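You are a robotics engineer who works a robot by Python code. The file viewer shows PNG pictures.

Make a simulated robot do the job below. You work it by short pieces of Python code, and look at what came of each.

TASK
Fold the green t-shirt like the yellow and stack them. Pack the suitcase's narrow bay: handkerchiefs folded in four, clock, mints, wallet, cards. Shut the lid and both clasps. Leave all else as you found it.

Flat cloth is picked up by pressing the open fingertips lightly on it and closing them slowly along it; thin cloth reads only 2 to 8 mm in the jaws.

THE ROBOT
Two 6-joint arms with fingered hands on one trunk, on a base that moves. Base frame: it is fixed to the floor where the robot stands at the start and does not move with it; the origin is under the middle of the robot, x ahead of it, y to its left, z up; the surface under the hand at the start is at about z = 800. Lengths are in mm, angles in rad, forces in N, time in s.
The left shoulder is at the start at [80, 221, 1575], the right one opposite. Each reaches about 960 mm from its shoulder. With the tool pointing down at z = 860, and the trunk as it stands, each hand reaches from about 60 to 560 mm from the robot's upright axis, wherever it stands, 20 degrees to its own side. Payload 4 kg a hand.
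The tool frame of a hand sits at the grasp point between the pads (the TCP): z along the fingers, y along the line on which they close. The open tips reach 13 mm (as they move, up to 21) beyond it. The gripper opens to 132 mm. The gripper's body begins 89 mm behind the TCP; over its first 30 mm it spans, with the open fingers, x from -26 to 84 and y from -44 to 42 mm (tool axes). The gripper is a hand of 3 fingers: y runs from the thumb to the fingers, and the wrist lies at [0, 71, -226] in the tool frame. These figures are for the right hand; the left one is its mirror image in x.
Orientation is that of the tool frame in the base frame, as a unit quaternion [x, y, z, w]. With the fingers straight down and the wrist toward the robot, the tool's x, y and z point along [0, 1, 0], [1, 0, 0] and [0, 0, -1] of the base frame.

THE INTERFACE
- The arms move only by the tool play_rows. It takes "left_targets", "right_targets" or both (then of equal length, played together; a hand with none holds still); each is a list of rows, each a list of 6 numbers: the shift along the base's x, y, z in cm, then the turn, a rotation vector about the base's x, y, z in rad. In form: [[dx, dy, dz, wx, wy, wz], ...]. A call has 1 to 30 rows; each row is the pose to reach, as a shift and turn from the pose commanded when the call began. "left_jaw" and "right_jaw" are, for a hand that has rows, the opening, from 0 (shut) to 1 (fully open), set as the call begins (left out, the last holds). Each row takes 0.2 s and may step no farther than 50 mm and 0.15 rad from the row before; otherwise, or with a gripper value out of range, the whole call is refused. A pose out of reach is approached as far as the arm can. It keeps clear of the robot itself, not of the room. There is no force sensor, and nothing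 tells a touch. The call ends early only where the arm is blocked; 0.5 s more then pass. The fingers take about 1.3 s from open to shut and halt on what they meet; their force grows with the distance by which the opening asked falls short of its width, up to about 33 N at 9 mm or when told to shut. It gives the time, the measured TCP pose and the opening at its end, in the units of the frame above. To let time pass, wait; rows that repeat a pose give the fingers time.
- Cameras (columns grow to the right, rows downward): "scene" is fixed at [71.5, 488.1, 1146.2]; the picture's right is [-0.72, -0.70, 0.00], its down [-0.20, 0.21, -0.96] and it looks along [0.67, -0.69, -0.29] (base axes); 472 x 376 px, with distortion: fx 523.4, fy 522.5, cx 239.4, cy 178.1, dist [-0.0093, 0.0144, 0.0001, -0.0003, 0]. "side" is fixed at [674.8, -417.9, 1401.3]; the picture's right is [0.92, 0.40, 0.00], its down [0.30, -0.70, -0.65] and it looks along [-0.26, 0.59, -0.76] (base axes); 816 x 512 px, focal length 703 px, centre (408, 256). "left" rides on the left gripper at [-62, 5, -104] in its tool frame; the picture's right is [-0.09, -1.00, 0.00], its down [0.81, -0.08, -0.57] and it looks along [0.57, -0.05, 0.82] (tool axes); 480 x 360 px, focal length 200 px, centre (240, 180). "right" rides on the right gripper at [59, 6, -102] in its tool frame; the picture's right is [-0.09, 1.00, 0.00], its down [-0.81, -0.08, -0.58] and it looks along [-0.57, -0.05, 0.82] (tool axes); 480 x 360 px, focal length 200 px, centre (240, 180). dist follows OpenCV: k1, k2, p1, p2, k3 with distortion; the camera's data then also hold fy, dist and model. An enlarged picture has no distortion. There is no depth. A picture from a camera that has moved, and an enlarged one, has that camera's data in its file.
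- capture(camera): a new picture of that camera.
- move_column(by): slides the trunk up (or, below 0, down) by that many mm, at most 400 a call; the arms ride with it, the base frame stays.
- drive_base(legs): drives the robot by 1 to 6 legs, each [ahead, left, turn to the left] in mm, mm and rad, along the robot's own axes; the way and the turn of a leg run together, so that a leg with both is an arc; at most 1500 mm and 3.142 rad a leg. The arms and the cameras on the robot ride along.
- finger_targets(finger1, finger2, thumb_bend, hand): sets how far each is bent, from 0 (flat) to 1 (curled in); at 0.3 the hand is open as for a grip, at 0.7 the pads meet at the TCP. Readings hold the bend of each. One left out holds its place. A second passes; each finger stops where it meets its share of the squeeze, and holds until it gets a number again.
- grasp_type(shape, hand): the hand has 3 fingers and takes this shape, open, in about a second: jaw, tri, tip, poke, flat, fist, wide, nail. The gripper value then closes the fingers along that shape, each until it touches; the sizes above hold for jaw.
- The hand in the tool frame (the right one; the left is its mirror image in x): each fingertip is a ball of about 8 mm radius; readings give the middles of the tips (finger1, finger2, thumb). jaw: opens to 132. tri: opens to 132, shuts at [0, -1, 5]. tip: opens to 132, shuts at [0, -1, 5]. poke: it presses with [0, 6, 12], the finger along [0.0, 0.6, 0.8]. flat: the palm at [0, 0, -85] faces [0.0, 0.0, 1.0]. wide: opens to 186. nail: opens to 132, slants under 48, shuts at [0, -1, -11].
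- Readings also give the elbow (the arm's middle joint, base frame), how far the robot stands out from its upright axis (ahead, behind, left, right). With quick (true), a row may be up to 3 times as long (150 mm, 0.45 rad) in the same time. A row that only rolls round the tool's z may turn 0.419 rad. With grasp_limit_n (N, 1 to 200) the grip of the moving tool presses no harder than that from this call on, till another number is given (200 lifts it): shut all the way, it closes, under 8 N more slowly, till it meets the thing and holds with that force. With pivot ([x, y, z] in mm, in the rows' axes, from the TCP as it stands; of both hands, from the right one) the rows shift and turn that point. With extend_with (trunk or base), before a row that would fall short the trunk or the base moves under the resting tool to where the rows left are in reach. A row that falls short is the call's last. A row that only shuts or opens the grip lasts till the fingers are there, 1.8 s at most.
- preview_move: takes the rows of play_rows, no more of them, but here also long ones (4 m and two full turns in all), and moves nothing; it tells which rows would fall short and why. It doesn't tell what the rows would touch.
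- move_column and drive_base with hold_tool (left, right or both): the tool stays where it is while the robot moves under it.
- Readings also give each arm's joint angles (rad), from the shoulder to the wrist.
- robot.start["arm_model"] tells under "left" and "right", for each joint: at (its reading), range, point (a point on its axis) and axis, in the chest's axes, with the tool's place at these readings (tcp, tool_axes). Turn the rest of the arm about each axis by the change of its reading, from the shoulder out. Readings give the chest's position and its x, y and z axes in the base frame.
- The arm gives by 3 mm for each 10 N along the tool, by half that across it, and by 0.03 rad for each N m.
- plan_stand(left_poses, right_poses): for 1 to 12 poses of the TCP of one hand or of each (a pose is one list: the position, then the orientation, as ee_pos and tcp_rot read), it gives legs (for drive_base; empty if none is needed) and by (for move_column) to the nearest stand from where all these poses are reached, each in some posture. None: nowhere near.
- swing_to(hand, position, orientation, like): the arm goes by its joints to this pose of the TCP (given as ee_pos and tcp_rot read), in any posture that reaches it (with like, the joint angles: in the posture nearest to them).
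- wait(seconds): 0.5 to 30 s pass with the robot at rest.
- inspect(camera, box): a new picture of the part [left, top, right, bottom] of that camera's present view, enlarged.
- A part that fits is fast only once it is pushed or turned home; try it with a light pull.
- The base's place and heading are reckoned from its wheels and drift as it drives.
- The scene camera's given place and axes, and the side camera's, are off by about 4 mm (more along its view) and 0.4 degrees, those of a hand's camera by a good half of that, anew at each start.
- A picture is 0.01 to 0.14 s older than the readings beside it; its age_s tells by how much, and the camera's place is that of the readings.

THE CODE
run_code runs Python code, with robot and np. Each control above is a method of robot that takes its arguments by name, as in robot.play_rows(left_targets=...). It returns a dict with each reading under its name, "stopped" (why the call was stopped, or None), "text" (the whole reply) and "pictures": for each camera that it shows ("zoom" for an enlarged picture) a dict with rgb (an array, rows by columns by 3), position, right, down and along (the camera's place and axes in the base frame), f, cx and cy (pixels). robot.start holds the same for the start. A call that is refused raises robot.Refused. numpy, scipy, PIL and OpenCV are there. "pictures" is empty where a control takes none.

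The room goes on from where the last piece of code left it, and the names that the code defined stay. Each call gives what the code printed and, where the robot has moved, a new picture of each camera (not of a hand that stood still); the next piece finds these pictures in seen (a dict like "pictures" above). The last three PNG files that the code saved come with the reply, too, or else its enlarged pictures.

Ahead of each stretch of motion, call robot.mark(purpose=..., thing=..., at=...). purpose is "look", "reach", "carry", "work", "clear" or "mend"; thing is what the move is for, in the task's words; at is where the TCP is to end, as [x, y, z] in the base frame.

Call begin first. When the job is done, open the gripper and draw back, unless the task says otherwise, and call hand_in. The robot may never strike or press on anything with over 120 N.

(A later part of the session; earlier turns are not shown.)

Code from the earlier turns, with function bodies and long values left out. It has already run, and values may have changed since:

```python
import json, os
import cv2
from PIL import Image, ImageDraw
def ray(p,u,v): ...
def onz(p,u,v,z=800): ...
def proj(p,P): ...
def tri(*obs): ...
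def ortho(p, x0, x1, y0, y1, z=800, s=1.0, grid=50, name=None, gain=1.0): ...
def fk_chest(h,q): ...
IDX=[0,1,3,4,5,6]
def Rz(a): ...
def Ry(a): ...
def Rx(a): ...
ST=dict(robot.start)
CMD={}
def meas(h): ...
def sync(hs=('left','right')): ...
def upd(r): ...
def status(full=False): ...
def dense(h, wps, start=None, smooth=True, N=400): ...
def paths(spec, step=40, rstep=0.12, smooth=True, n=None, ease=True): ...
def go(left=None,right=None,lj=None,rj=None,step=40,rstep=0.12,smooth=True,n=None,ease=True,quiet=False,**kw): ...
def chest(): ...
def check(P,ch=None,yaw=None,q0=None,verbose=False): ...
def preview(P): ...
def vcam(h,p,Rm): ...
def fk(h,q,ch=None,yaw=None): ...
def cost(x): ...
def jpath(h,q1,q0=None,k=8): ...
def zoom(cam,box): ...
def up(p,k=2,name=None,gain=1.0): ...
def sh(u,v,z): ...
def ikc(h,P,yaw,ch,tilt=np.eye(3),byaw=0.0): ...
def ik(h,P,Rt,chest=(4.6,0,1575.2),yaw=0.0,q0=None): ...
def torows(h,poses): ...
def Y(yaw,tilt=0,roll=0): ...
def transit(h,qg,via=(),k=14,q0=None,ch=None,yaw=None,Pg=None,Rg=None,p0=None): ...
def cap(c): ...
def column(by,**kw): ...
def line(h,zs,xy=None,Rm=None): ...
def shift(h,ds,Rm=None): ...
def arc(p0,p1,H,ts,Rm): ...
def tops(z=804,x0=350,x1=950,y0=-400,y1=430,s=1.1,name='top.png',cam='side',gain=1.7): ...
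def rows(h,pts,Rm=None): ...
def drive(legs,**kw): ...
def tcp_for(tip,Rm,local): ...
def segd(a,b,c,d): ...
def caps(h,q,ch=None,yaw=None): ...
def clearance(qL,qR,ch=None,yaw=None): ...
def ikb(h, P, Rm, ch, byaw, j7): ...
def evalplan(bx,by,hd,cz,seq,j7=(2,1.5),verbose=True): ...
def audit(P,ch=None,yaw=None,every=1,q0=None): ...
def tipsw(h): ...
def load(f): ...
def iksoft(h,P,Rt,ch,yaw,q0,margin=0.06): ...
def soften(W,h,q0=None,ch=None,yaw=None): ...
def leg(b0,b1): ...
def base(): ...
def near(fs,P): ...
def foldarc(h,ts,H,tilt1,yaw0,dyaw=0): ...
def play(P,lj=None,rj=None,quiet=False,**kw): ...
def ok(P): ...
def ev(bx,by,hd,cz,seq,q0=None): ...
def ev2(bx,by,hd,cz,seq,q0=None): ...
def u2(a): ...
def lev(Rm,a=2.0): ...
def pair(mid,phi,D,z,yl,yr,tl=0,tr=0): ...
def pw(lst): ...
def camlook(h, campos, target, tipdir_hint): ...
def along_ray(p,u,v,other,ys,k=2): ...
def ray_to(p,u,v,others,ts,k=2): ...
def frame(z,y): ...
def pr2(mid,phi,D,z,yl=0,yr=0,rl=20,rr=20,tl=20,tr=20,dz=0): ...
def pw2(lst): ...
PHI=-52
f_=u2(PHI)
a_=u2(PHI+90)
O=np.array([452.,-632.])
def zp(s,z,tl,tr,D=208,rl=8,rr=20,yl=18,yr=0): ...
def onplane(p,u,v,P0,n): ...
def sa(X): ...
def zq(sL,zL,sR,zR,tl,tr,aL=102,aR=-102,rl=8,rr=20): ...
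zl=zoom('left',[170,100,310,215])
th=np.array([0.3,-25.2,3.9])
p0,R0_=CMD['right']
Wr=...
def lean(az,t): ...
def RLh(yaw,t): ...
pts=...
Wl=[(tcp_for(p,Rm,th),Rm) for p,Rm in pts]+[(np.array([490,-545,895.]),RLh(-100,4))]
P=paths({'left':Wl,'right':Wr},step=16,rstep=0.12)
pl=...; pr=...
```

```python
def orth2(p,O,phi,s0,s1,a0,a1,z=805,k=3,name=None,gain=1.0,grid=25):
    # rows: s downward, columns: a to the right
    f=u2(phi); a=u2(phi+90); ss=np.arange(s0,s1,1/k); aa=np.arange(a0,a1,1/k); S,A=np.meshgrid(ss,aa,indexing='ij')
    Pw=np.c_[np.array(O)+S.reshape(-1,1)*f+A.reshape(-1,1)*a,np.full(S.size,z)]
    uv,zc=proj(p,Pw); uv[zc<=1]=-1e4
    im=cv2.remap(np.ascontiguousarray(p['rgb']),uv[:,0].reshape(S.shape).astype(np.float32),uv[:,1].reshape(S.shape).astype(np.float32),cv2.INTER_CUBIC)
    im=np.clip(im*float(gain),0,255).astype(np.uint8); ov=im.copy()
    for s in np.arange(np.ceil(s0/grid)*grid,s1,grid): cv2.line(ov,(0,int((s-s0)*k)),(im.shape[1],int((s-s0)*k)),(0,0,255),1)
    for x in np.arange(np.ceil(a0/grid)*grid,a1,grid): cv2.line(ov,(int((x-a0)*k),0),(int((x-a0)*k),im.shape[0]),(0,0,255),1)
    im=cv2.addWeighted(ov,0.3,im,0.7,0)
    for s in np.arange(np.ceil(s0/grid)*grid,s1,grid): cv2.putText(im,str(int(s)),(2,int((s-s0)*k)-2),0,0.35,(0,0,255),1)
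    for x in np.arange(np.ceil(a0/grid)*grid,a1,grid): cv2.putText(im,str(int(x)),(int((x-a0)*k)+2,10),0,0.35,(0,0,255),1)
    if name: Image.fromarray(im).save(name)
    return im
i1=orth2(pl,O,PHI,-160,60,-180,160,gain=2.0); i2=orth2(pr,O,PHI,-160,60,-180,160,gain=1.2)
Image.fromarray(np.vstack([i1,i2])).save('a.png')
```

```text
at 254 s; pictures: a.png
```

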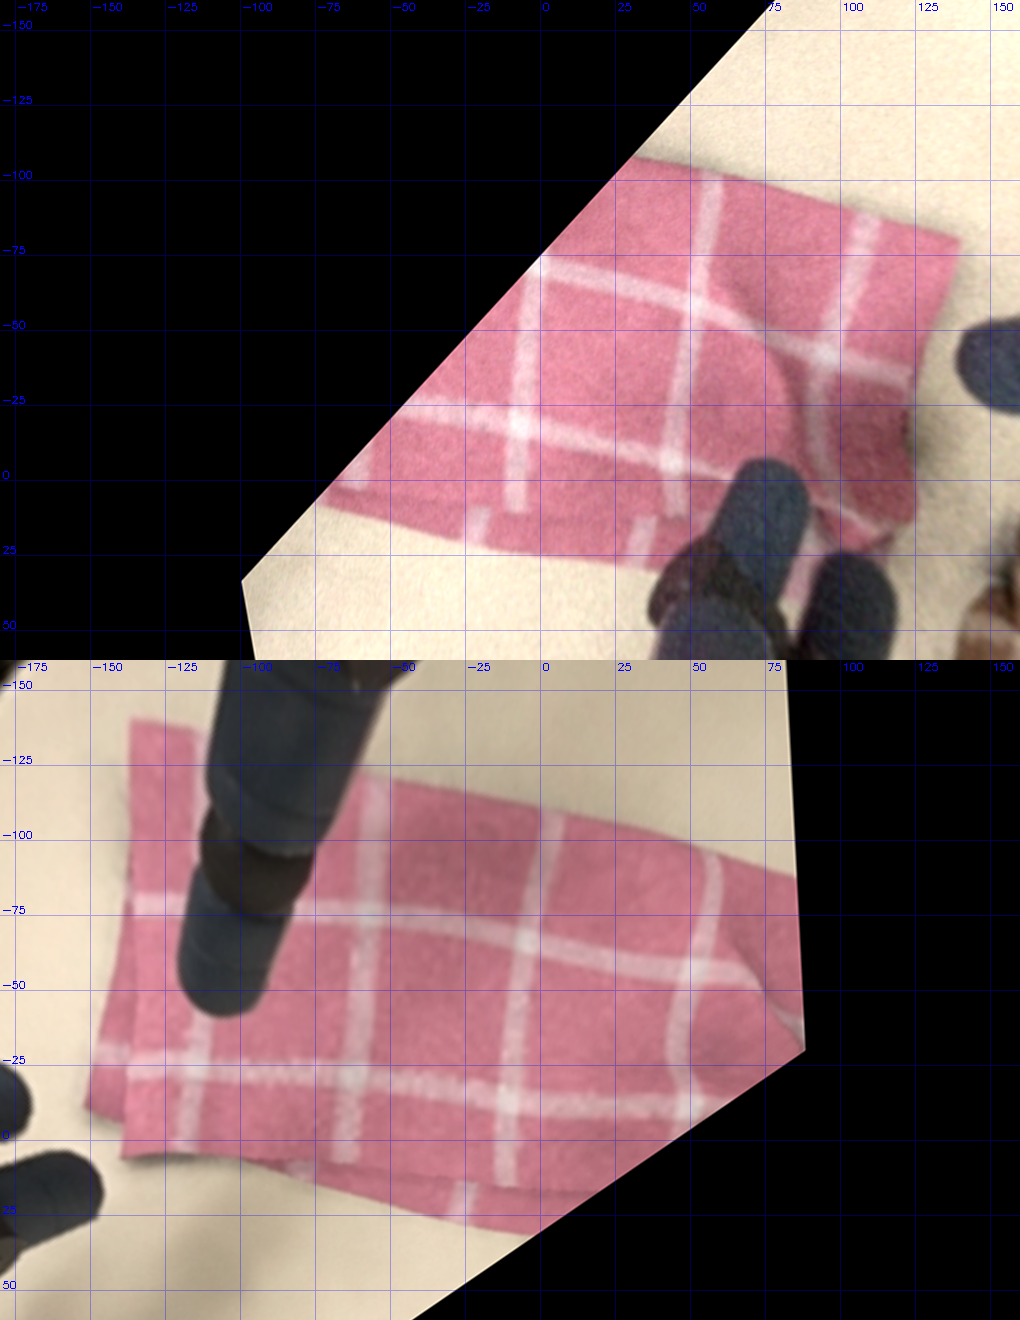

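```python
def sw(s,a): return O+s*f_+a*a_
M1=sw(-110,2); M2=sw(13,-15); u=(M2-M1)/np.linalg.norm(M2-M1); azu=np.degrees(np.arctan2(u[1],u[0])); print(M1,M2,azu,np.linalg.norm(M2-M1))
pL=M1+12*u; pR=M2-11*u; y0=azu-90
for sp in (10,15,20):
    RL=lev(Y(y0-sp),1.2); RR=lev(Y(y0+sp),1.2)
    qL,e1=ikb('left',(*pL,814),RL,*chest(),-2.4); qR,e2=ikb('right',(*pR,814),RR,*chest(),2.4)
    print(sp,np.round(qL,2),e1,np.round(qR,2),e2,clearance(qL,qR))
    W={'left':[(np.array([*pL,880]),RL),(np.array([*pL,814]),RL)],'right':[(np.array([*pR,880]),RR),(np.array([*pR,814]),RR)]}
    P=paths(W,step=35); print(ok(P))
audit(P,every=2)
```

```text
[ 385.85 -544.09] [ 448.18 -651.48] -59.86907555179054 124.1692393469494
10 [-0.81  0.08  0.    1.34 -0.67 -1.21 -1.78] 9.91921312969742e-12 [-0.14 -0.07  0.    1.5   0.46 -0.9   2.37] 3.655424505836959e-13 (-11, 'wrist-wrist')
True
15 [-0.8   0.06  0.    1.36 -0.65 -1.16 -1.86] 3.876250246387023e-12 [-0.13 -0.06  0.    1.49  0.51 -0.95  2.25] 5.017350646295822e-13 (0, 'neck-neck')
True
20 [-0.79  0.05  0.    1.37 -0.63 -1.1  -1.95] 7.5827875083939e-13 [-0.11 -0.05  0.    1.48  0.56 -1.    2.15] 1.5735771159729103e-13 (-1, 'neck-neck')
True
0  l [ 480. -546.  895.] z[ 0.1 -0.  -1. ] e0 dq0.06 low924 | r [ 367. -703.  895.] z[ 0.1  0.  -1. ] e0 dq0.06 low923 | (48, 'wrist-neck')
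2  l [ 451. -549.  894.] z[ 0. -0. -1.] e0 dq0.08 low924 | r [ 392. -683.  894.] z[ 0.1  0.  -1. ] e0 dq0.08 low923 | (6, 'wrist-neck')
4  l [ 428. -551.  893.] z[ 0. -0. -1.] e0 dq0.08 low922 | r [ 412. -667.  893.] z[ 0.1  0.  -1. ] e0 dq0.07 low922 | (-8, 'wrist-wrist')
6  l [ 409. -553.  891.] z[ 0. -0. -1.] e0 dq0.08 low920 | r [ 428. -654.  891.] z[ 0. -0. -1.] e0 dq0.06 low920 | (-10, 'wrist-wrist')
8  l [ 397. -554.  887.] z[-0. -0. -1.] e0 dq0.09 low916 | r [ 438. -646.  887.] z[ 0. -0. -1.] e0 dq0.06 low917 | (0, 'wrist-wrist')
10  l [ 392. -554.  881.] z[-0. -0. -1.] e0 dq0.10 low911 | r [ 442. -642.  881.] z[-0. -0. -1.] e0 dq0.05 low911 | (0, 'neck-neck')
12  l [ 392. -554.  830.] z[-0. -0. -1.] e0 dq0.11 low859 | r [ 443. -642.  830.] z[-0. -0. -1.] e0 dq0.11 low859 | (-1, 'neck-neck')
13  l [ 392. -554.  814.] z[-0. -0. -1.] e0 dq0.06 low843 | r [ 443. -642.  814.] z[-0. -0. -1.] e0 dq0.06 low843 | (-1, 'neck-neck')
at 254 s; pictures: scene, side
```

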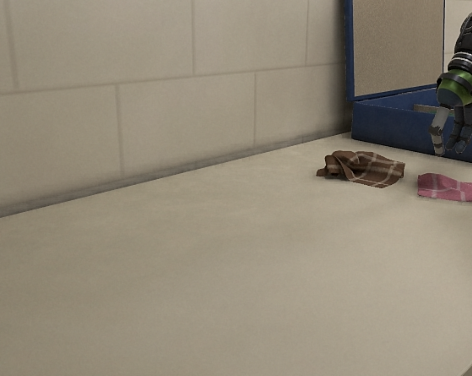

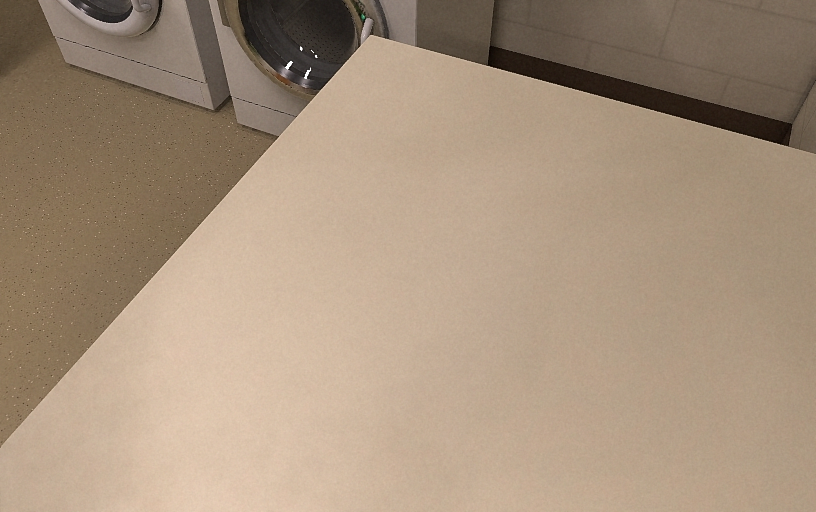

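```python
sp=15; RL=lev(Y(y0-sp),1.2); RR=lev(Y(y0+sp),1.2)
W={'left':[(np.array([430,-530,895.]),Y(-138)),(np.array([*(pL-8*u),872]),RL)],'right':[(np.array([398,-695,895.]),Y(-122,3)),(np.array([*(pR+8*u),872]),RR)]}
P=paths(W,step=35,rstep=0.14); audit(P,every=2)
if ok(P):
    robot.mark(purpose='reach',thing='pink handkerchief',at=[*map(float,pL),814])
    play(P,lj=0.35,rj=0.35)
    pl=cap('left'); pr=cap('right')
    i1=orth2(pl,O,PHI,-160,70,-180,160,gain=2.0); i2=orth2(pr,O,PHI,-160,70,-180,160,gain=1.2)
    Image.fromarray(np.vstack([i1,i2])).save('a.png')
```

```text
0  l [ 483. -541.  895.] z[ 0. -0. -1.] e0 dq0.07 low924 | r [ 361. -710.  895.] z[ 0.1  0.  -1. ] e0 dq0.05 low923 | (59, 'wrist-neck')
2  l [ 461. -533.  895.] z[ 0. -0. -1.] e0 dq0.11 low925 | r [ 374. -706.  895.] z[ 0.1  0.  -1. ] e0 dq0.08 low923 | (40, 'wrist-neck')
4  l [ 438. -530.  895.] z[ 0. -0. -1.] e0 dq0.10 low925 | r [ 391. -698.  895.] z[ 0.1  0.  -1. ] e0 dq0.08 low924 | (30, 'wrist-neck')
6  l [ 416. -532.  891.] z[-0. -0. -1.] e0 dq0.09 low921 | r [ 412. -685.  891.] z[ 0. -0. -1.] e0 dq0.09 low921 | (27, 'wrist-wrist')
8  l [ 393. -544.  876.] z[-0. -0. -1.] e0 dq0.08 low906 | r [ 439. -657.  876.] z[-0. -0. -1.] e0 dq0.11 low906 | (16, 'wrist-wrist')
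9  l [ 388. -548.  872.] z[-0. -0. -1.] e0 dq0.04 low901 | r [ 447. -649.  872.] z[-0. -0. -1.] e0 dq0.05 low901 | (16, 'neck-neck')
t=256.5 base=[-24.5, -500.0, -0.025] chest=[-21.8, -500.4, 1500.5] stopped=None
 left p=[ 387.6 -548.9  872.9] d=[-0.3 -1.4  0.9] dR=0.005 w=47.2 q=[-0.8   0.02  0.    1.59 -0.62 -1.31 -1.97]
 right p=[ 446.6 -651.1  871.6] d=[-0.1 -2.2 -0.4] dR=0.006 w=47.2 q=[-0.1  -0.09  0.    1.7   0.48 -1.11  2.31]
at 256 s; pictures: scene, right, left, side, a.png
```

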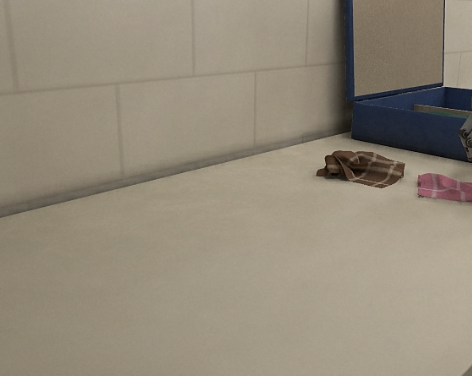

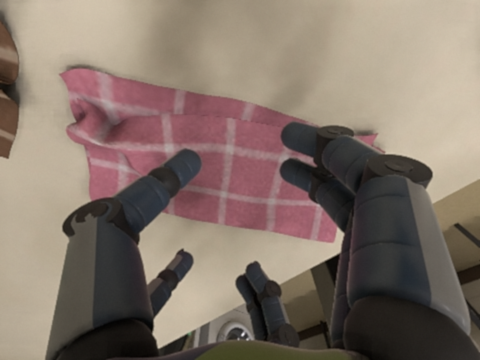

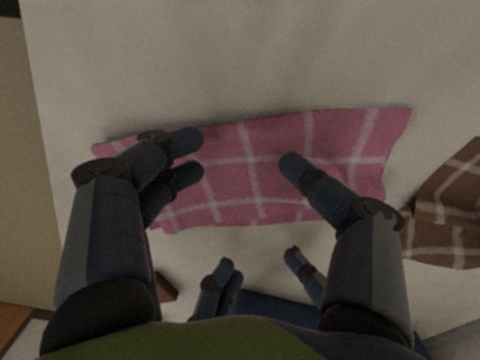

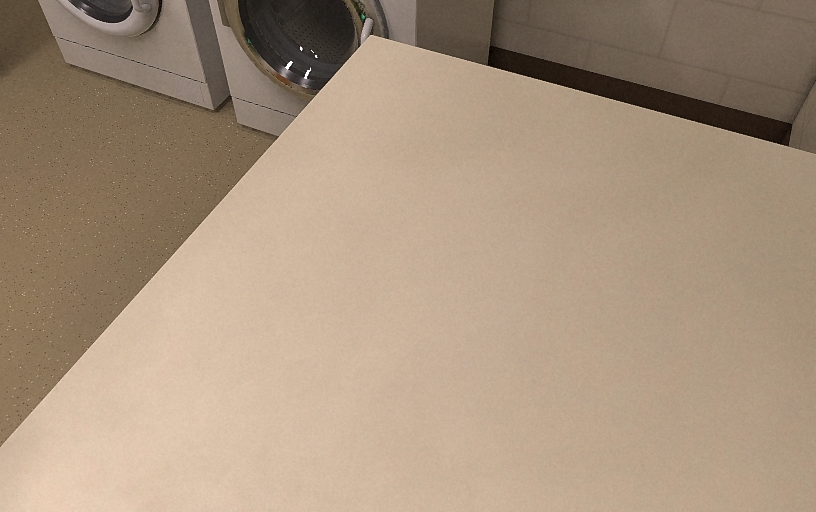

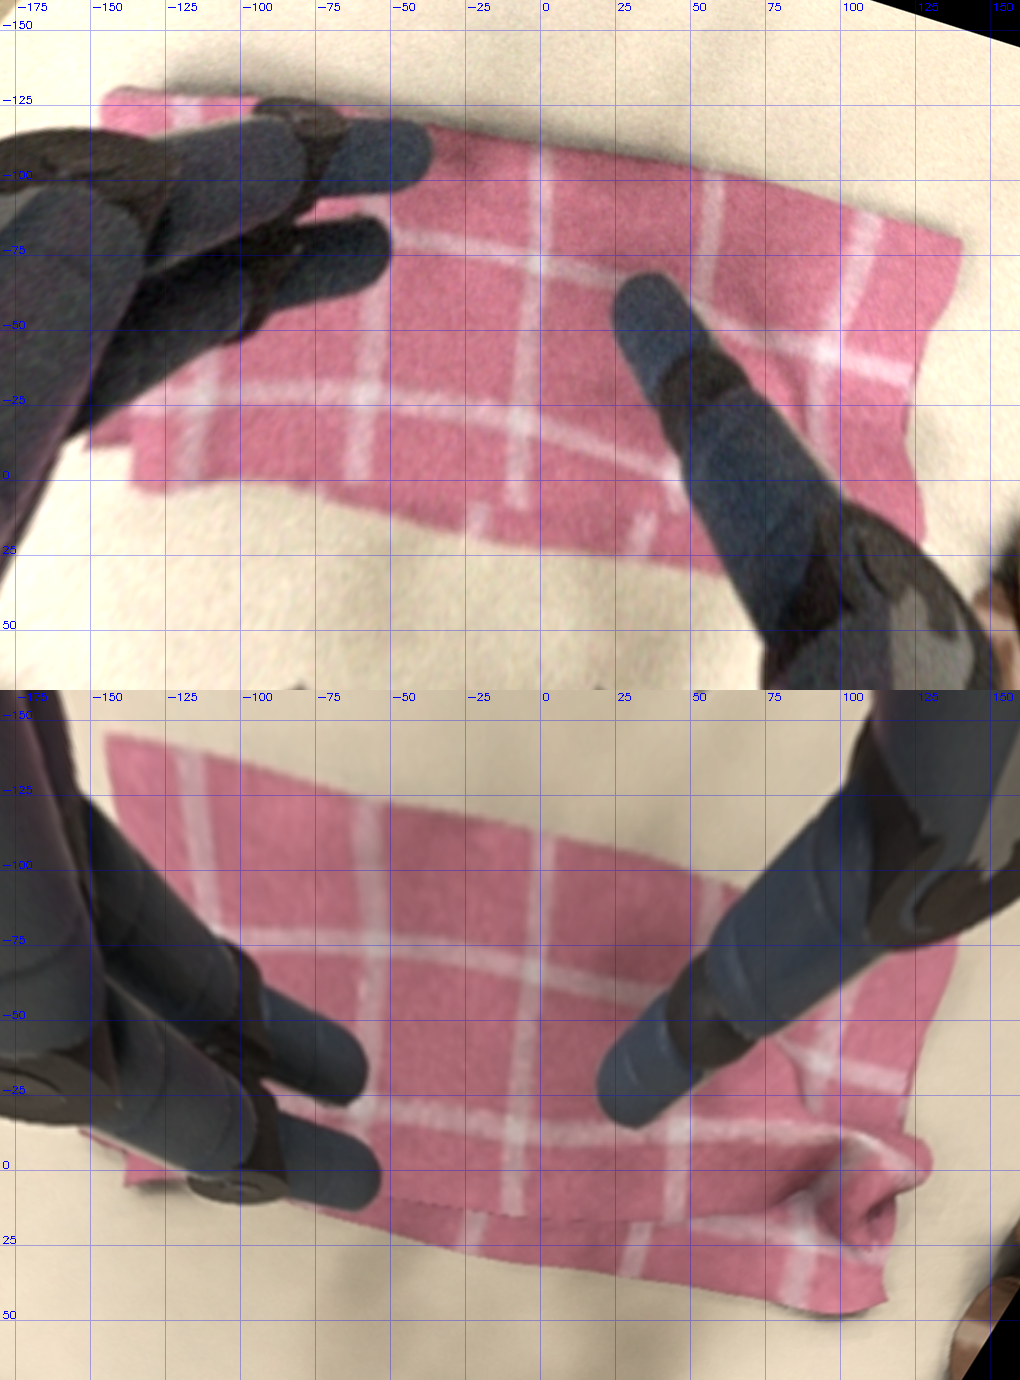

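```python
M1=sw(-111,-1); M2=sw(15,-15); u=(M2-M1)/np.linalg.norm(M2-M1)
pL=M1+13*u+[0,1.5]; pR=M2-12*u+[0,2]
W={'left':[(np.array([*pL,835]),RL)],'right':[(np.array([*pR,835]),RR)]}
P=paths(W,step=20)
for h,p,Rm in (('left',pL,RL),('right',pR,RR)): P[h]+=[(np.array([*p,z]),Rm) for z in (823,816.5,813.5)]
if ok(P):
    play(P); print(tipsw('left'),tipsw('right'))
    pl0=cap('left'); pr0=cap('right')
    robot.mark(purpose='work',thing='pink handkerchief',at=[*map(float,pL),814])
    play({h:[CMD[h]] for h in CMD},lj=0,rj=0,grasp_limit_n=7.5); status(True)
    zl=zoom('left',[120,50,380,245]); zr=zoom('right',[110,50,370,245]); up(zl,2,'a.png',2.2); up(zr,2,'b.png',1.3)
```

```text
t=257.9 base=[-24.5, -500.0, -0.025] chest=[-22.3, -500.3, 1500.6] stopped=None
 left p=[ 389.7 -556.   815.7] d=[ 0.  -1.3  2.2] dR=0.005 w=47.2 q=[-0.81  0.06  0.    1.37 -0.66 -1.18 -1.86]
 right p=[ 444.  -642.5  815.7] d=[ 0.9 -1.7  2.2] dR=0.009 w=47.2 q=[-0.12 -0.07  0.    1.51  0.52 -0.95  2.24]
[[ 356.47 -552.72  811.7 ]
 [ 362.88 -575.43  811.6 ]
 [ 420.49 -547.26  810.83]] [[ 430.63 -672.08  811.66]
 [ 414.24 -656.52  811.53]
 [ 466.39 -619.03  810.83]]
t=258.8 base=[-24.4, -500.0, -0.025] chest=[-22.3, -500.1, 1500.5] stopped=None
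 left p=[ 389.9 -555.8  815.6] d=[ 0.2 -1.1  2.1] dR=0.005 w=30.1 q=[-0.81  0.06  0.    1.37 -0.66 -1.18 -1.86]
 right p=[ 444.4 -642.   815.6] d=[ 1.3 -1.2  2.1] dR=0.013 w=31.8 q=[-0.12 -0.07  0.    1.51  0.52 -0.95  2.24]
t=258.8 base=[-24.4, -500.0, -0.025] chest=[-22.3, -500.1, 1500.5] stopped=None
 left p=[ 389.9 -555.8  815.6] d=[ 0.2 -1.1  2.1] dR=0.005 w=30.1 q=[-0.81  0.06  0.    1.37 -0.66 -1.18 -1.86]
   tips=[[-11.4, 22.2, 4.9], [12.4, 22.8, 4.7], [0.2, -23.3, 3.2]] bend=[0.62, 0.61, 0.61]
 right p=[ 444.4 -642.   815.6] d=[ 1.3 -1.2  2.1] dR=0.013 w=31.8 q=[-0.12 -0.07  0.    1.51  0.52 -0.95  2.24]
   tips=[[11.8, 21.7, 5.1], [-12.2, 22.3, 4.6], [0.3, -25.3, 4.5]] bend=[0.62, 0.61, 0.59]
at 260 s; pictures: scene, right, left, side, a.png, b.png
```

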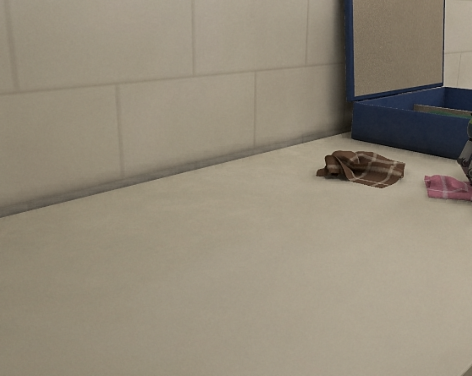

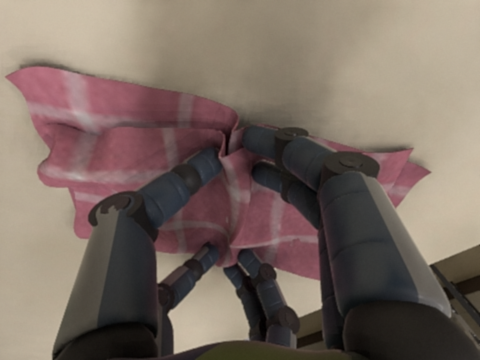

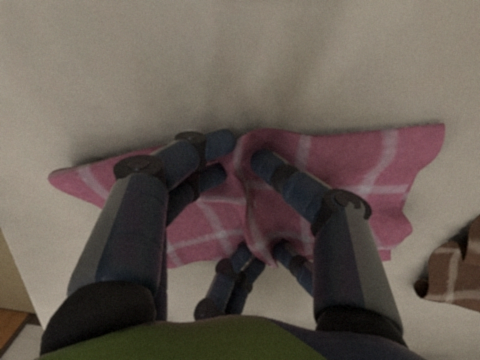

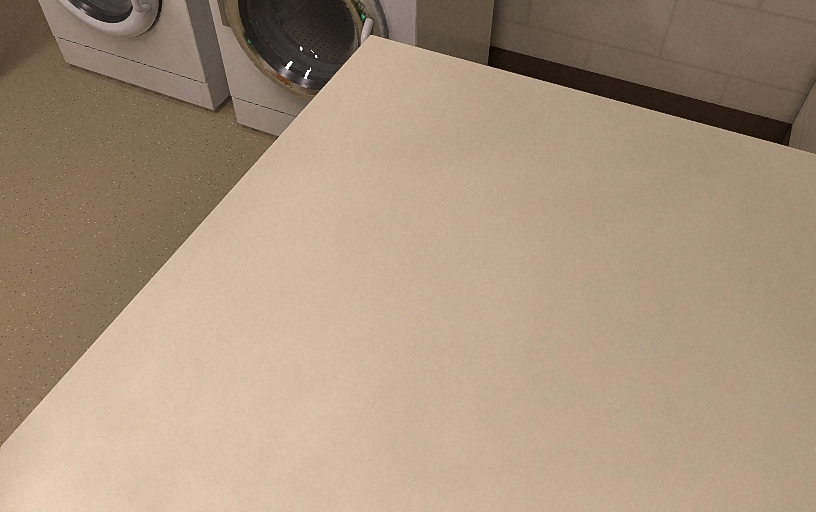

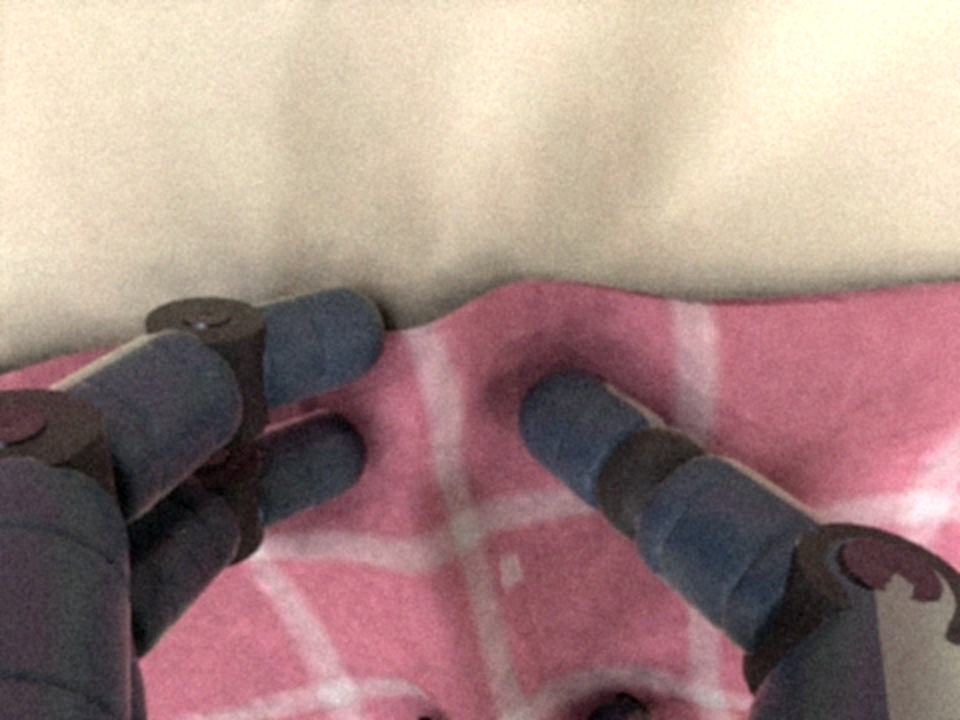

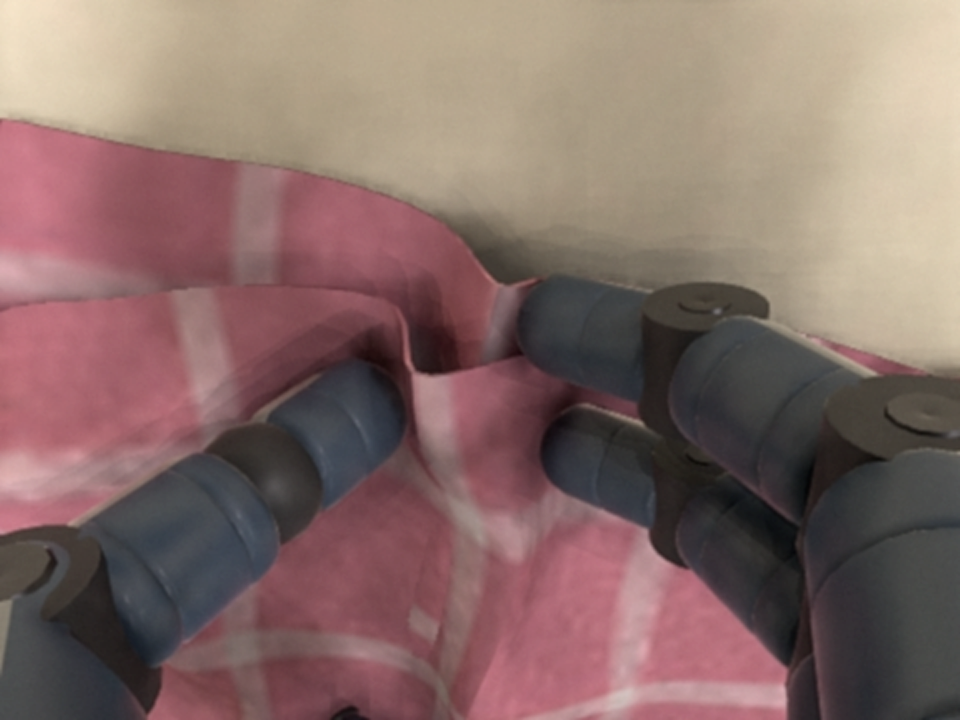

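```python
upd(robot.wait(seconds=1.0)); status(True)
zl=zoom('left',[120,50,380,245]); zr=zoom('right',[110,50,370,245]); up(zl,2,'a.png',2.2); up(zr,2,'b.png',1.3)
```

```text
t=262.6 base=[-24.5, -500.0, -0.025] chest=[-22.9, -500.1, 1500.5] stopped=None
 left p=[ 389.8 -556.   816.1] d=[ 0.1 -1.3  2.6] dR=0.004 w=0.7 q=[-0.81  0.06  0.    1.37 -0.66 -1.18 -1.86]
   tips=[[-11.5, 0.9, 6.0], [12.8, 3.6, 3.6], [-0.9, -13.0, 3.5]] bend=[0.72, 0.72, 0.67]
 right p=[ 444.  -642.5  815.5] d=[ 0.9 -1.7  2. ] dR=0.009 w=5.9 q=[-0.12 -0.07  0.    1.51  0.52 -0.95  2.24]
   tips=[[11.9, 2.9, 3.2], [-12.2, 7.1, 3.8], [0.1, -12.1, 2.2]] bend=[0.72, 0.71, 0.66]
at 263 s; pictures: scene, right, left, side, a.png, b.png
```

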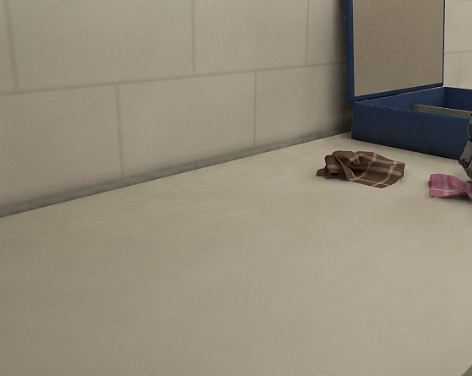

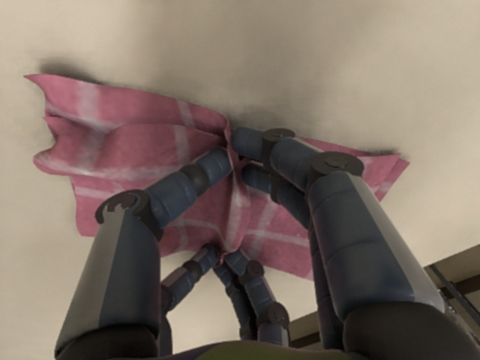

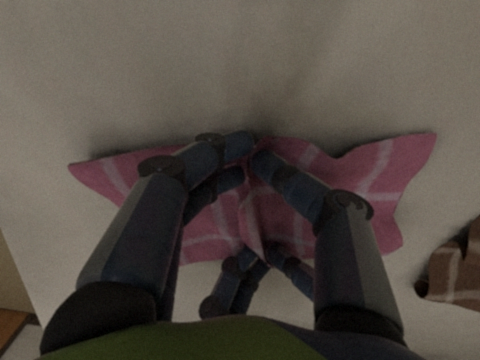

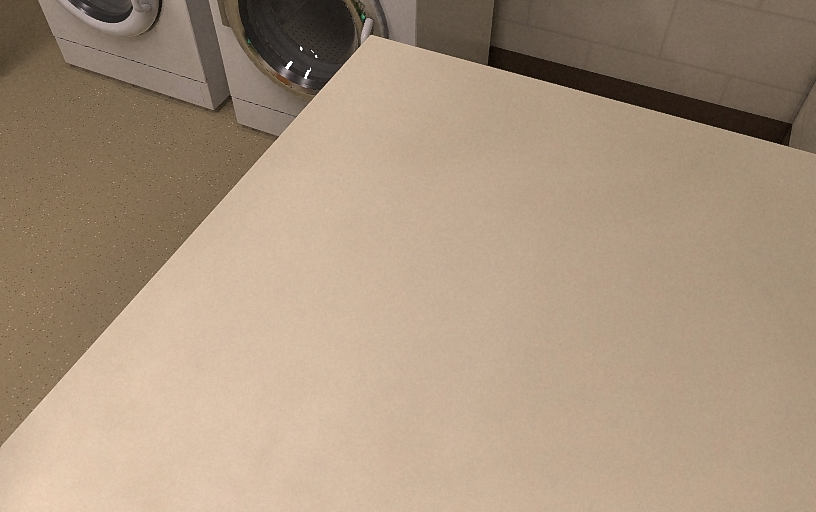

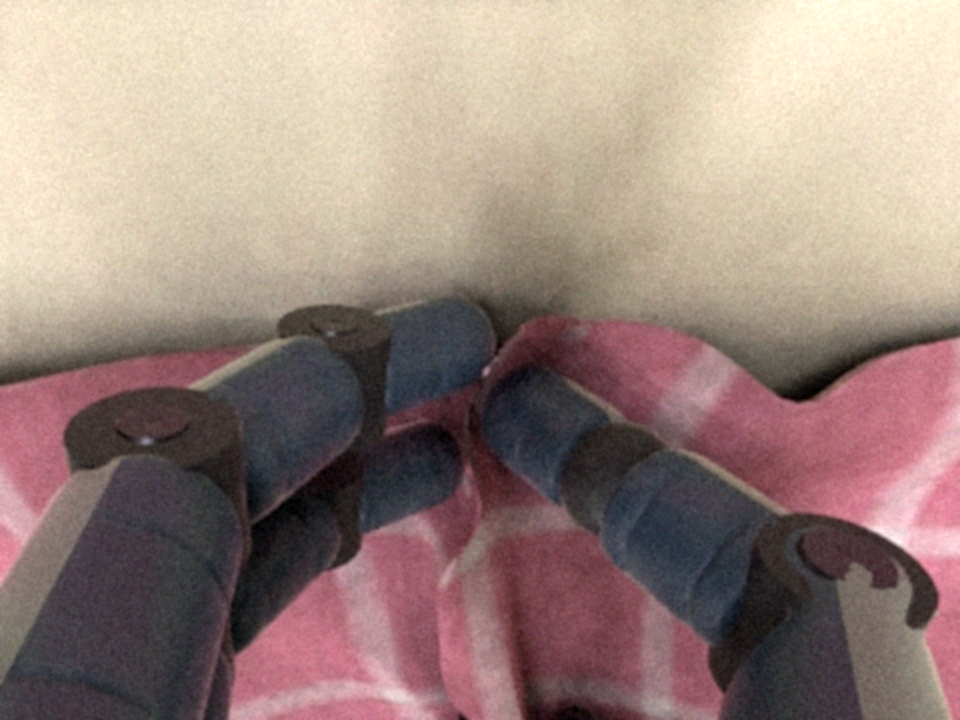

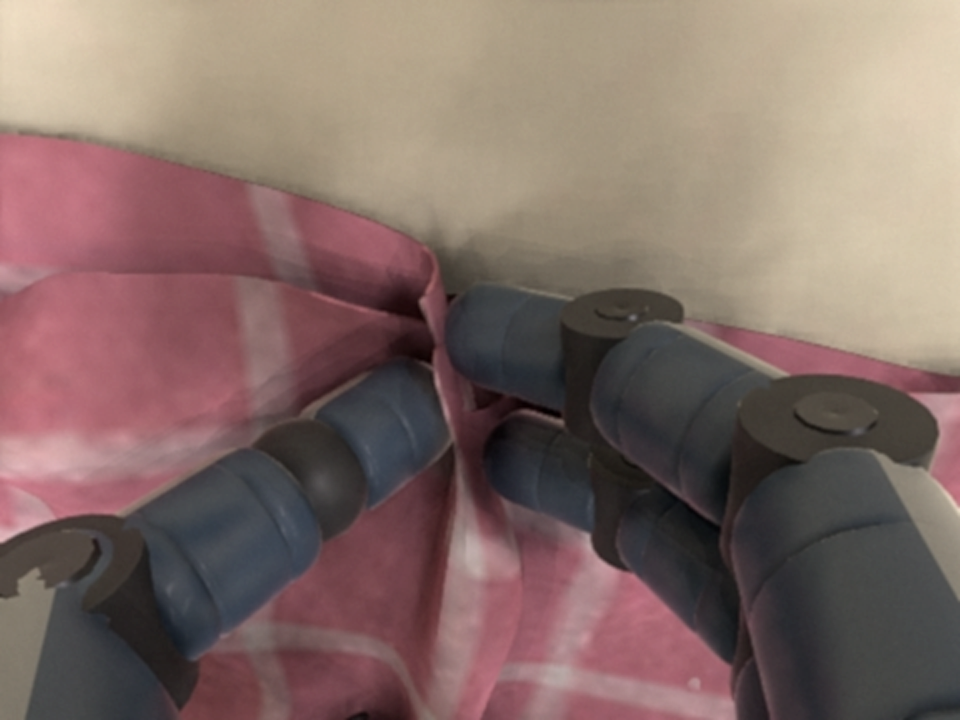

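```python
robot.mark(purpose='work',thing='pink handkerchief',at=[*map(float,pL),880])
P={'left':[(np.array([*(pL+u*k),z]),RL) for z,k in ((818,0),(826,0.5),(838,1),(854,1),(870,1),(880,1))],'right':[(np.array([*(pR-u*k),z]),RR) for z,k in ((818,0),(826,0.5),(838,1),(854,1),(870,1),(880,1))]}
play(P); status(True)
pl=cap('left'); pr=cap('right'); up(pl,2,'a.png',2.2); up(pr,2,'b.png',1.3)
```

```text
t=264.3 base=[-24.5, -500.0, -0.025] chest=[-21.7, -500.4, 1500.5] stopped=None
 left p=[ 389.9 -556.9  881.2] d=[-0.3 -1.3  1.2] dR=0.005 w=0.0 q=[-0.81  0.04  0.    1.59 -0.62 -1.34 -1.98]
 right p=[ 442.4 -642.4  879.7] d=[-0.2 -2.4 -0.3] dR=0.007 w=5.9 q=[-0.12 -0.1   0.    1.73  0.46 -1.12  2.35]
t=264.3 base=[-24.5, -500.0, -0.025] chest=[-21.7, -500.4, 1500.5] stopped=None
 left p=[ 389.9 -556.9  881.2] d=[-0.3 -1.3  1.2] dR=0.005 w=0.0 q=[-0.81  0.04  0.    1.59 -0.62 -1.34 -1.98]
   tips=[[-12.4, 0.1, 5.0], [12.4, 3.7, 4.1], [-0.9, -13.0, 3.5]] bend=[0.73, 0.72, 0.67]
 right p=[ 442.4 -642.4  879.7] d=[-0.2 -2.4 -0.3] dR=0.007 w=5.9 q=[-0.12 -0.1   0.    1.73  0.46 -1.12  2.35]
   tips=[[11.8, 2.8, 5.4], [-12.0, 5.5, 3.8], [0.5, -12.4, 1.6]] bend=[0.72, 0.71, 0.66]
at 264 s; pictures: scene, right, left, side, a.png, b.png
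```

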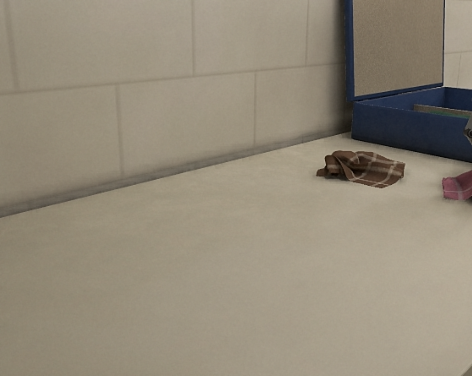

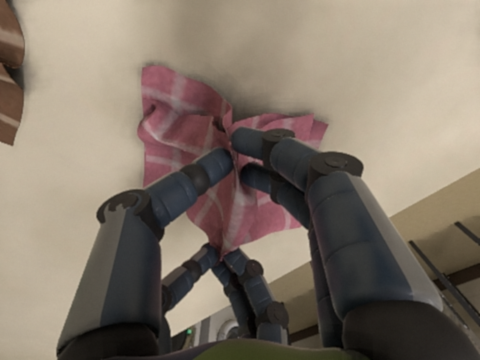

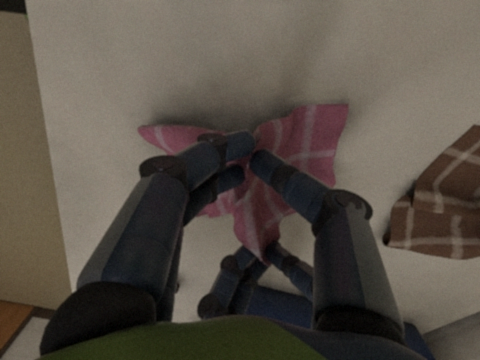

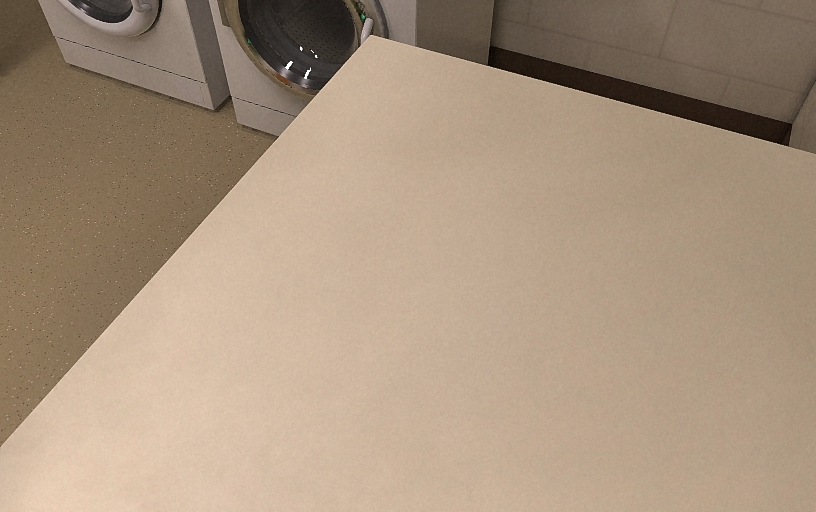

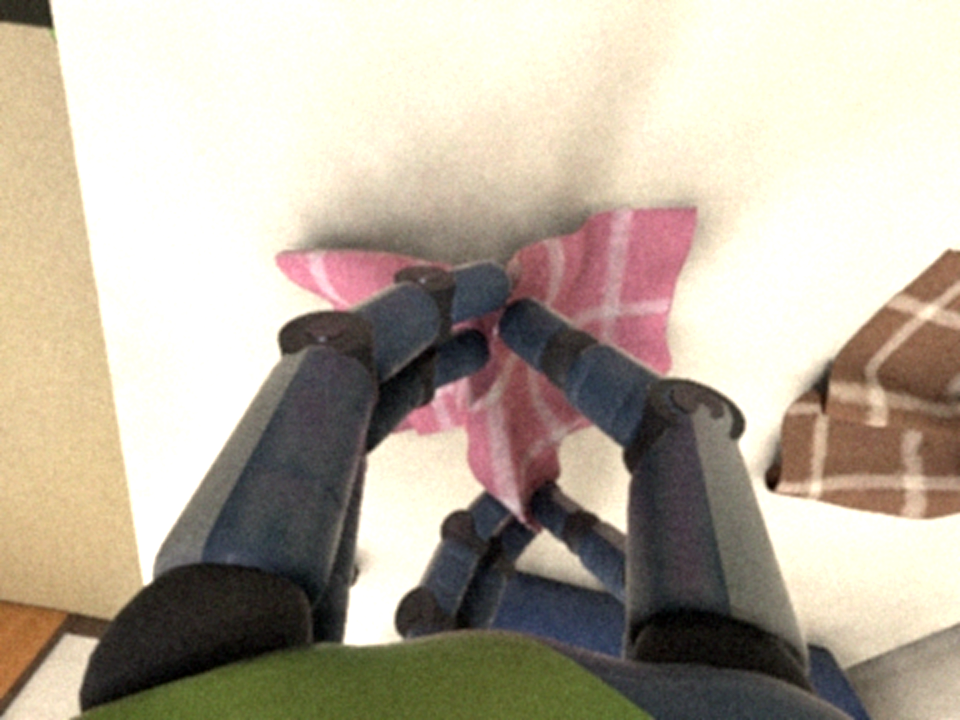

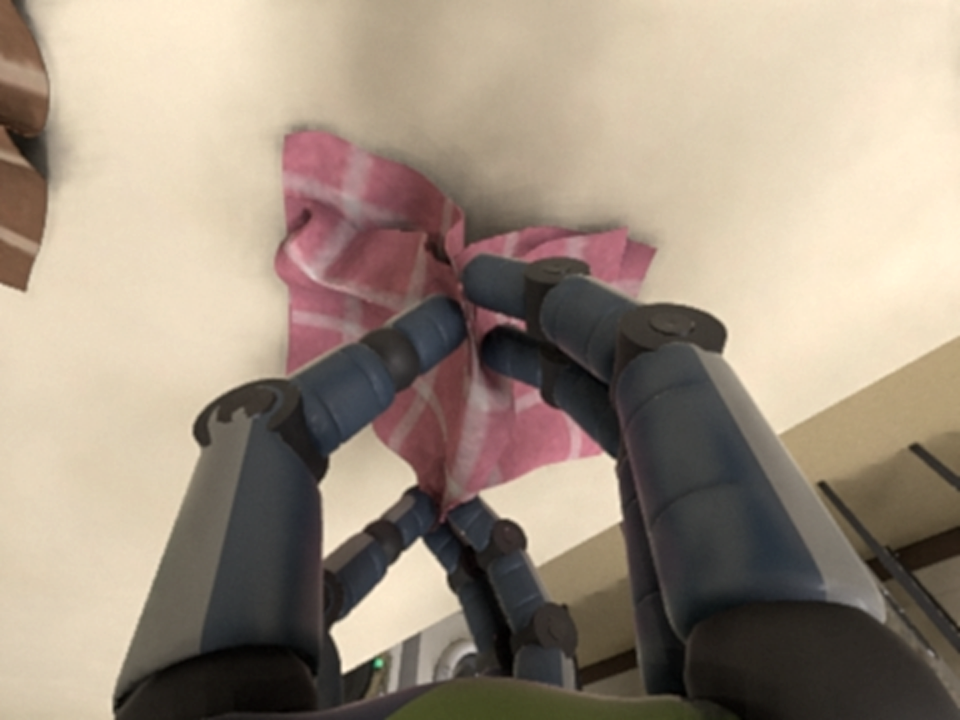

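```python
import glob
res=[]
for f in sorted(glob.glob('pics/*_left.json')+glob.glob('pics/*_right.json')+glob.glob('pics/*_side.json')):
    d=json.load(open(f)); d={k:(np.array(v) if isinstance(v,list) else v) for k,v in d.items()}
    if 'position' not in d: continue
    for nm,X in (('R',(235,-1360,50)),('L',(265,395,50))):
        uv,zc=proj(d,[X]); o=d['position']; t=(800-o[2])/(X[2]-o[2]); c8=o+t*(np.array(X)-o)
        edge=232+(c8[1]-200)*0.0187
        if zc[0]>0 and 0<uv[0,0]<2*d['cx'] and 0<uv[0,1]<2*d['cy'] and c8[0]<edge+25: res.append((f,nm,np.round(uv[0]),np.round(o),round(c8[0]-edge)))
for r in res: print(r)
```

```text
('pics/298_right.json', 'R', array([117., 162.]), array([ 223., -562.,  978.]), 10)
('pics/299_right.json', 'R', array([117., 162.]), array([ 223., -562.,  978.]), 10)
('pics/303_right.json', 'R', array([170., 191.]), array([ 219., -567.,  920.]), 6)
('pics/304_right.json', 'R', array([170., 191.]), array([ 219., -567.,  920.]), 6)
('pics/308_right.json', 'R', array([168., 191.]), array([ 222., -564.,  920.]), 8)
('pics/312_right.json', 'R', array([155., 182.]), array([ 219., -565.,  946.]), 6)
('pics/314_right.json', 'R', array([155., 182.]), array([ 219., -565.,  946.]), 6)
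('pics/318_right.json', 'R', array([155., 182.]), array([ 219., -566.,  946.]), 6)
('pics/321_right.json', 'R', array([155., 182.]), array([ 219., -566.,  946.]), 6)
('pics/324_right.json', 'R', array([155., 182.]), array([ 219., -565.,  945.]), 6)
('pics/325_right.json', 'R', array([155., 182.]), array([ 219., -565.,  945.]), 6)
at 264 s; pictures: none, as the robot has not moved
```

```python
def pk(mid,phi,z,t=0,D=100,sp=15,roll=3):
    d=u2(90+phi)*D/2; m=np.array(mid,float)
    return (np.array([*(m+d),z]),Rz(phi)@Y(180-sp,t,-roll)),(np.array([*(m-d),z]),Rz(phi)@Y(-180+sp,t,roll))
for bx,by,hd,cz in [(150,-985,-1.5,1500),(150,-985,-1.5,1460),(150,-975,-8,1480)]:
    print(bx,by,hd,cz); ch=(bx+2,by,cz); yw=np.radians(hd)
    for nm,x,z,t in [('hi',560,1085,0),('touch',510,960,0),('mid',590,900,0),('far',650,850,0),('far2',790,860,15)]:
        l,r=pk((x,-1262),-2,z,t); qL,e1=ikb('left',*l,ch,yw,-2.4); qR,e2=ikb('right',*r,ch,yw,2.6)
        print(nm,np.round(qL[IDX],2),round(e1),np.round(qR[IDX],2),round(e2),clearance(qL,qR,ch,yw))
```

```text
150 -985 -1.5 1500
hi [-0.98  0.38  1.72 -0.41 -1.51 -2.51] 0 [ 0.43 -0.08  2.33  0.46 -1.67  2.66] 0 (13, 'neck-neck')
touch [-1.07  0.23  1.57 -0.48 -1.27 -2.3 ] 0 [ 0.52 -0.33  2.16  0.52 -1.34  2.39] 0 (13, 'neck-neck')
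mid [-0.93  0.35  1.23 -0.45 -1.01 -2.33] 0 [ 0.39 -0.15  1.83  0.48 -1.15  2.43] 0 (13, 'neck-neck')
far [-0.84  0.52  0.8  -0.49 -0.74 -2.28] 0 [ 0.33  0.    1.52  0.49 -0.98  2.42] 0 (13, 'neck-neck')
far2 [-0.72  0.78  0.3  -1.23 -0.38 -1.67] 22 [ 0.26  0.24  1.19  0.7  -0.65  2.23] 0 (29, 'neck-neck')
150 -985 -1.5 1460
hi [-0.98  0.43  1.78 -0.41 -1.6  -2.55] 0 [ 0.43 -0.    2.39  0.47 -1.8   2.72] 0 (13, 'wrist-wrist')
touch [-1.07  0.25  1.66 -0.47 -1.37 -2.35] 0 [ 0.52 -0.31  2.26  0.51 -1.45  2.46] 0 (13, 'neck-neck')
mid [-0.93  0.34  1.35 -0.42 -1.11 -2.39] 0 [ 0.39 -0.15  1.94  0.46 -1.25  2.49] 0 (13, 'neck-neck')
far [-0.84  0.47  1.   -0.43 -0.88 -2.38] 0 [ 0.33 -0.01  1.65  0.46 -1.09  2.48] 0 (13, 'neck-neck')
far2 [-0.73  0.84  0.3  -1.07 -0.45 -1.85] 1 [ 0.26  0.22  1.34  0.61 -0.75  2.35] 0 (14, 'neck-neck')
150 -975 -8 1480
hi [-0.91  0.38  1.8  -0.43 -1.59 -2.51] 0 [ 0.29  0.02  2.29  0.45 -1.72  2.71] 0 (13, 'neck-neck')
touch [-1.01  0.21  1.66 -0.5  -1.35 -2.29] 0 [ 0.37 -0.26  2.16  0.49 -1.39  2.46] 0 (13, 'neck-neck')
mid [-0.86  0.3   1.35 -0.45 -1.09 -2.33] 0 [ 0.26 -0.09  1.82  0.46 -1.19  2.48] 0 (13, 'neck-neck')
far [-0.76  0.43  1.01 -0.46 -0.86 -2.32] 0 [ 0.2   0.07  1.51  0.47 -1.02  2.46] 0 (13, 'neck-neck')
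far2 [-0.65  0.76  0.37 -1.07 -0.47 -1.83] 0 [ 0.14  0.3   1.15  0.66 -0.67  2.28] 0 (13, 'neck-neck')
at 264 s; pictures: none, as the robot has not moved
```

```python
b0=np.array(ST['robot x, y, heading']); B1=np.array([115.,-985.]); off=b0[:2]-B1
def relW(lst,dz=0):
    L=[pk(np.array([x,y])+off,-2,z+dz,t) for x,y,z,t in lst]; return {'left':[l[0] for l in L],'right':[l[1] for l in L]}
print(ok(relW([(560,-1262,1085,0),(510,-1262,960,0),(590,-1262,900,0),(650,-1262,850,0)],30)))
midn=(pL+pR)/2; phi0=azu+90
l1,r1=pk(midn+[0,-5],phi0-4,965,0,D=99); l2,r2=pk(midn+[5,-70],14,1050,0,D=99); l3,r3=pk(np.array([560,-1262])+off,-2,1088,0,D=99)
P=paths({'left':[l1,l2,l3],'right':[r1,r2,r3]},step=30,rstep=0.1); audit(P,every=3); print([round(np.linalg.norm(a[0]-b[0])) for a,b in zip(P['left'],P['right'])]); print(ok(P))
```

```text
True
0  l [ 391. -556.  897.] z[-0. -0. -1.] e0 dq0.05 low927 | r [ 442. -640.  897.] z[-0. -0. -1.] e0 dq0.05 low927 | (0, 'neck-neck')
3  l [ 396. -562.  981.] z[ 0. -0. -1.] e0 dq0.08 low1011 | r [ 437. -652.  981.] z[-0.  0. -1.] e0 dq0.08 low1011 | (12, 'neck-neck')
6  l [ 408. -613. 1045.] z[ 0.  -0.1 -1. ] e0 dq0.06 low1074 | r [ 434. -708. 1045.] z[-0.   0.1 -1. ] e0 dq0.06 low1062 | (12, 'neck-neck')
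9  l [ 418. -686. 1081.] z[ 0.  -0.1 -1. ] e0 dq0.06 low1099 | r [ 425. -785. 1081.] z[-0.   0.1 -1. ] e0 dq0.07 low1063 | (12, 'neck-neck')
11  l [ 422. -728. 1088.] z[-0.  -0.1 -1. ] e0 dq0.04 low1115 | r [ 419. -826. 1088.] z[ 0.   0.1 -1. ] e0 dq0.04 low1064 | (12, 'wrist-wrist')
[99, 99, 99, 99, 99, 99, 99, 99, 99, 99, 99, 99]
True
at 264 s; pictures: scene, side
```

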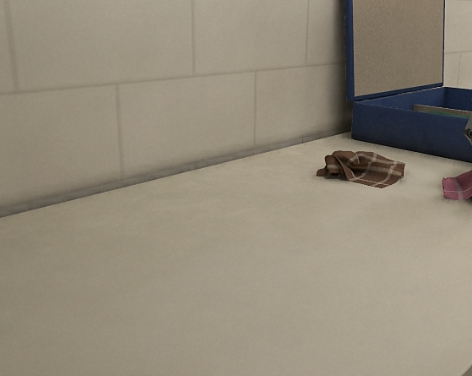

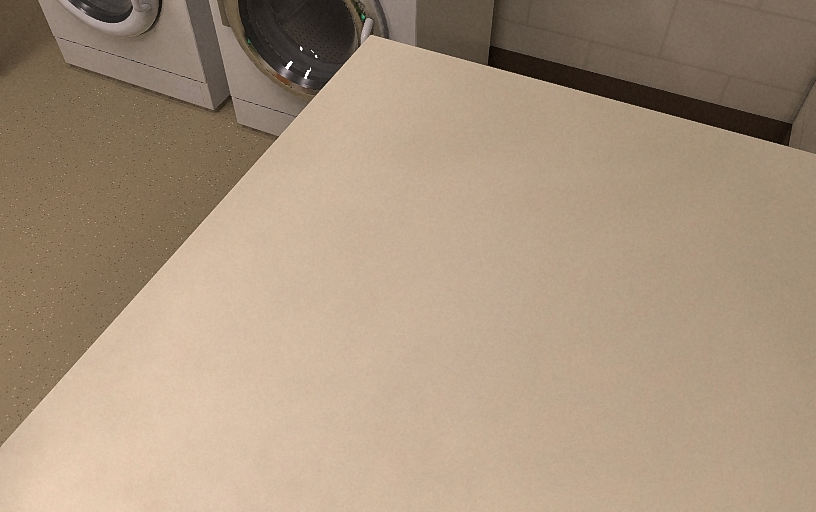

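```python
robot.mark(purpose='carry',thing='pink handkerchief',at=[560,-1212,1088])
play(P); status(True)
pl=cap('left'); pr=cap('right'); up(pl,2,'a.png',2.2); up(pr,2,'b.png',1.3)
```

```text
t=267.5 base=[-24.5, -500.0, -0.025] chest=[-21.5, -501.2, 1500.5] stopped=None
 left p=[ 422.1 -729.1 1088.9] d=[-0.1 -1.6  0.9] dR=0.003 w=0.0 q=[-0.93  0.43  0.    1.66 -0.39 -1.48 -2.55]
 right p=[ 418.8 -828.9 1087.6] d=[ 0.  -2.4 -0.4] dR=0.004 w=5.6 q=[ 0.39 -0.    0.    2.26  0.44 -1.66  2.69]
t=267.5 base=[-24.5, -500.0, -0.025] chest=[-21.5, -501.2, 1500.5] stopped=None
 left p=[ 422.1 -729.1 1088.9] d=[-0.1 -1.6  0.9] dR=0.003 w=0.0 q=[-0.93  0.43  0.    1.66 -0.39 -1.48 -2.55]
   tips=[[-12.4, 0.1, 5.0], [12.4, 3.7, 4.1], [-0.9, -13.0, 3.5]] bend=[0.73, 0.72, 0.67]
 right p=[ 418.8 -828.9 1087.6] d=[ 0.  -2.4 -0.4] dR=0.004 w=5.6 q=[ 0.39 -0.    0.    2.26  0.44 -1.66  2.69]
   tips=[[11.8, 2.8, 5.4], [-12.0, 5.5, 3.8], [0.5, -12.4, 1.6]] bend=[0.72, 0.71, 0.66]
at 268 s; pictures: scene, right, left, side, a.png, b.png
```

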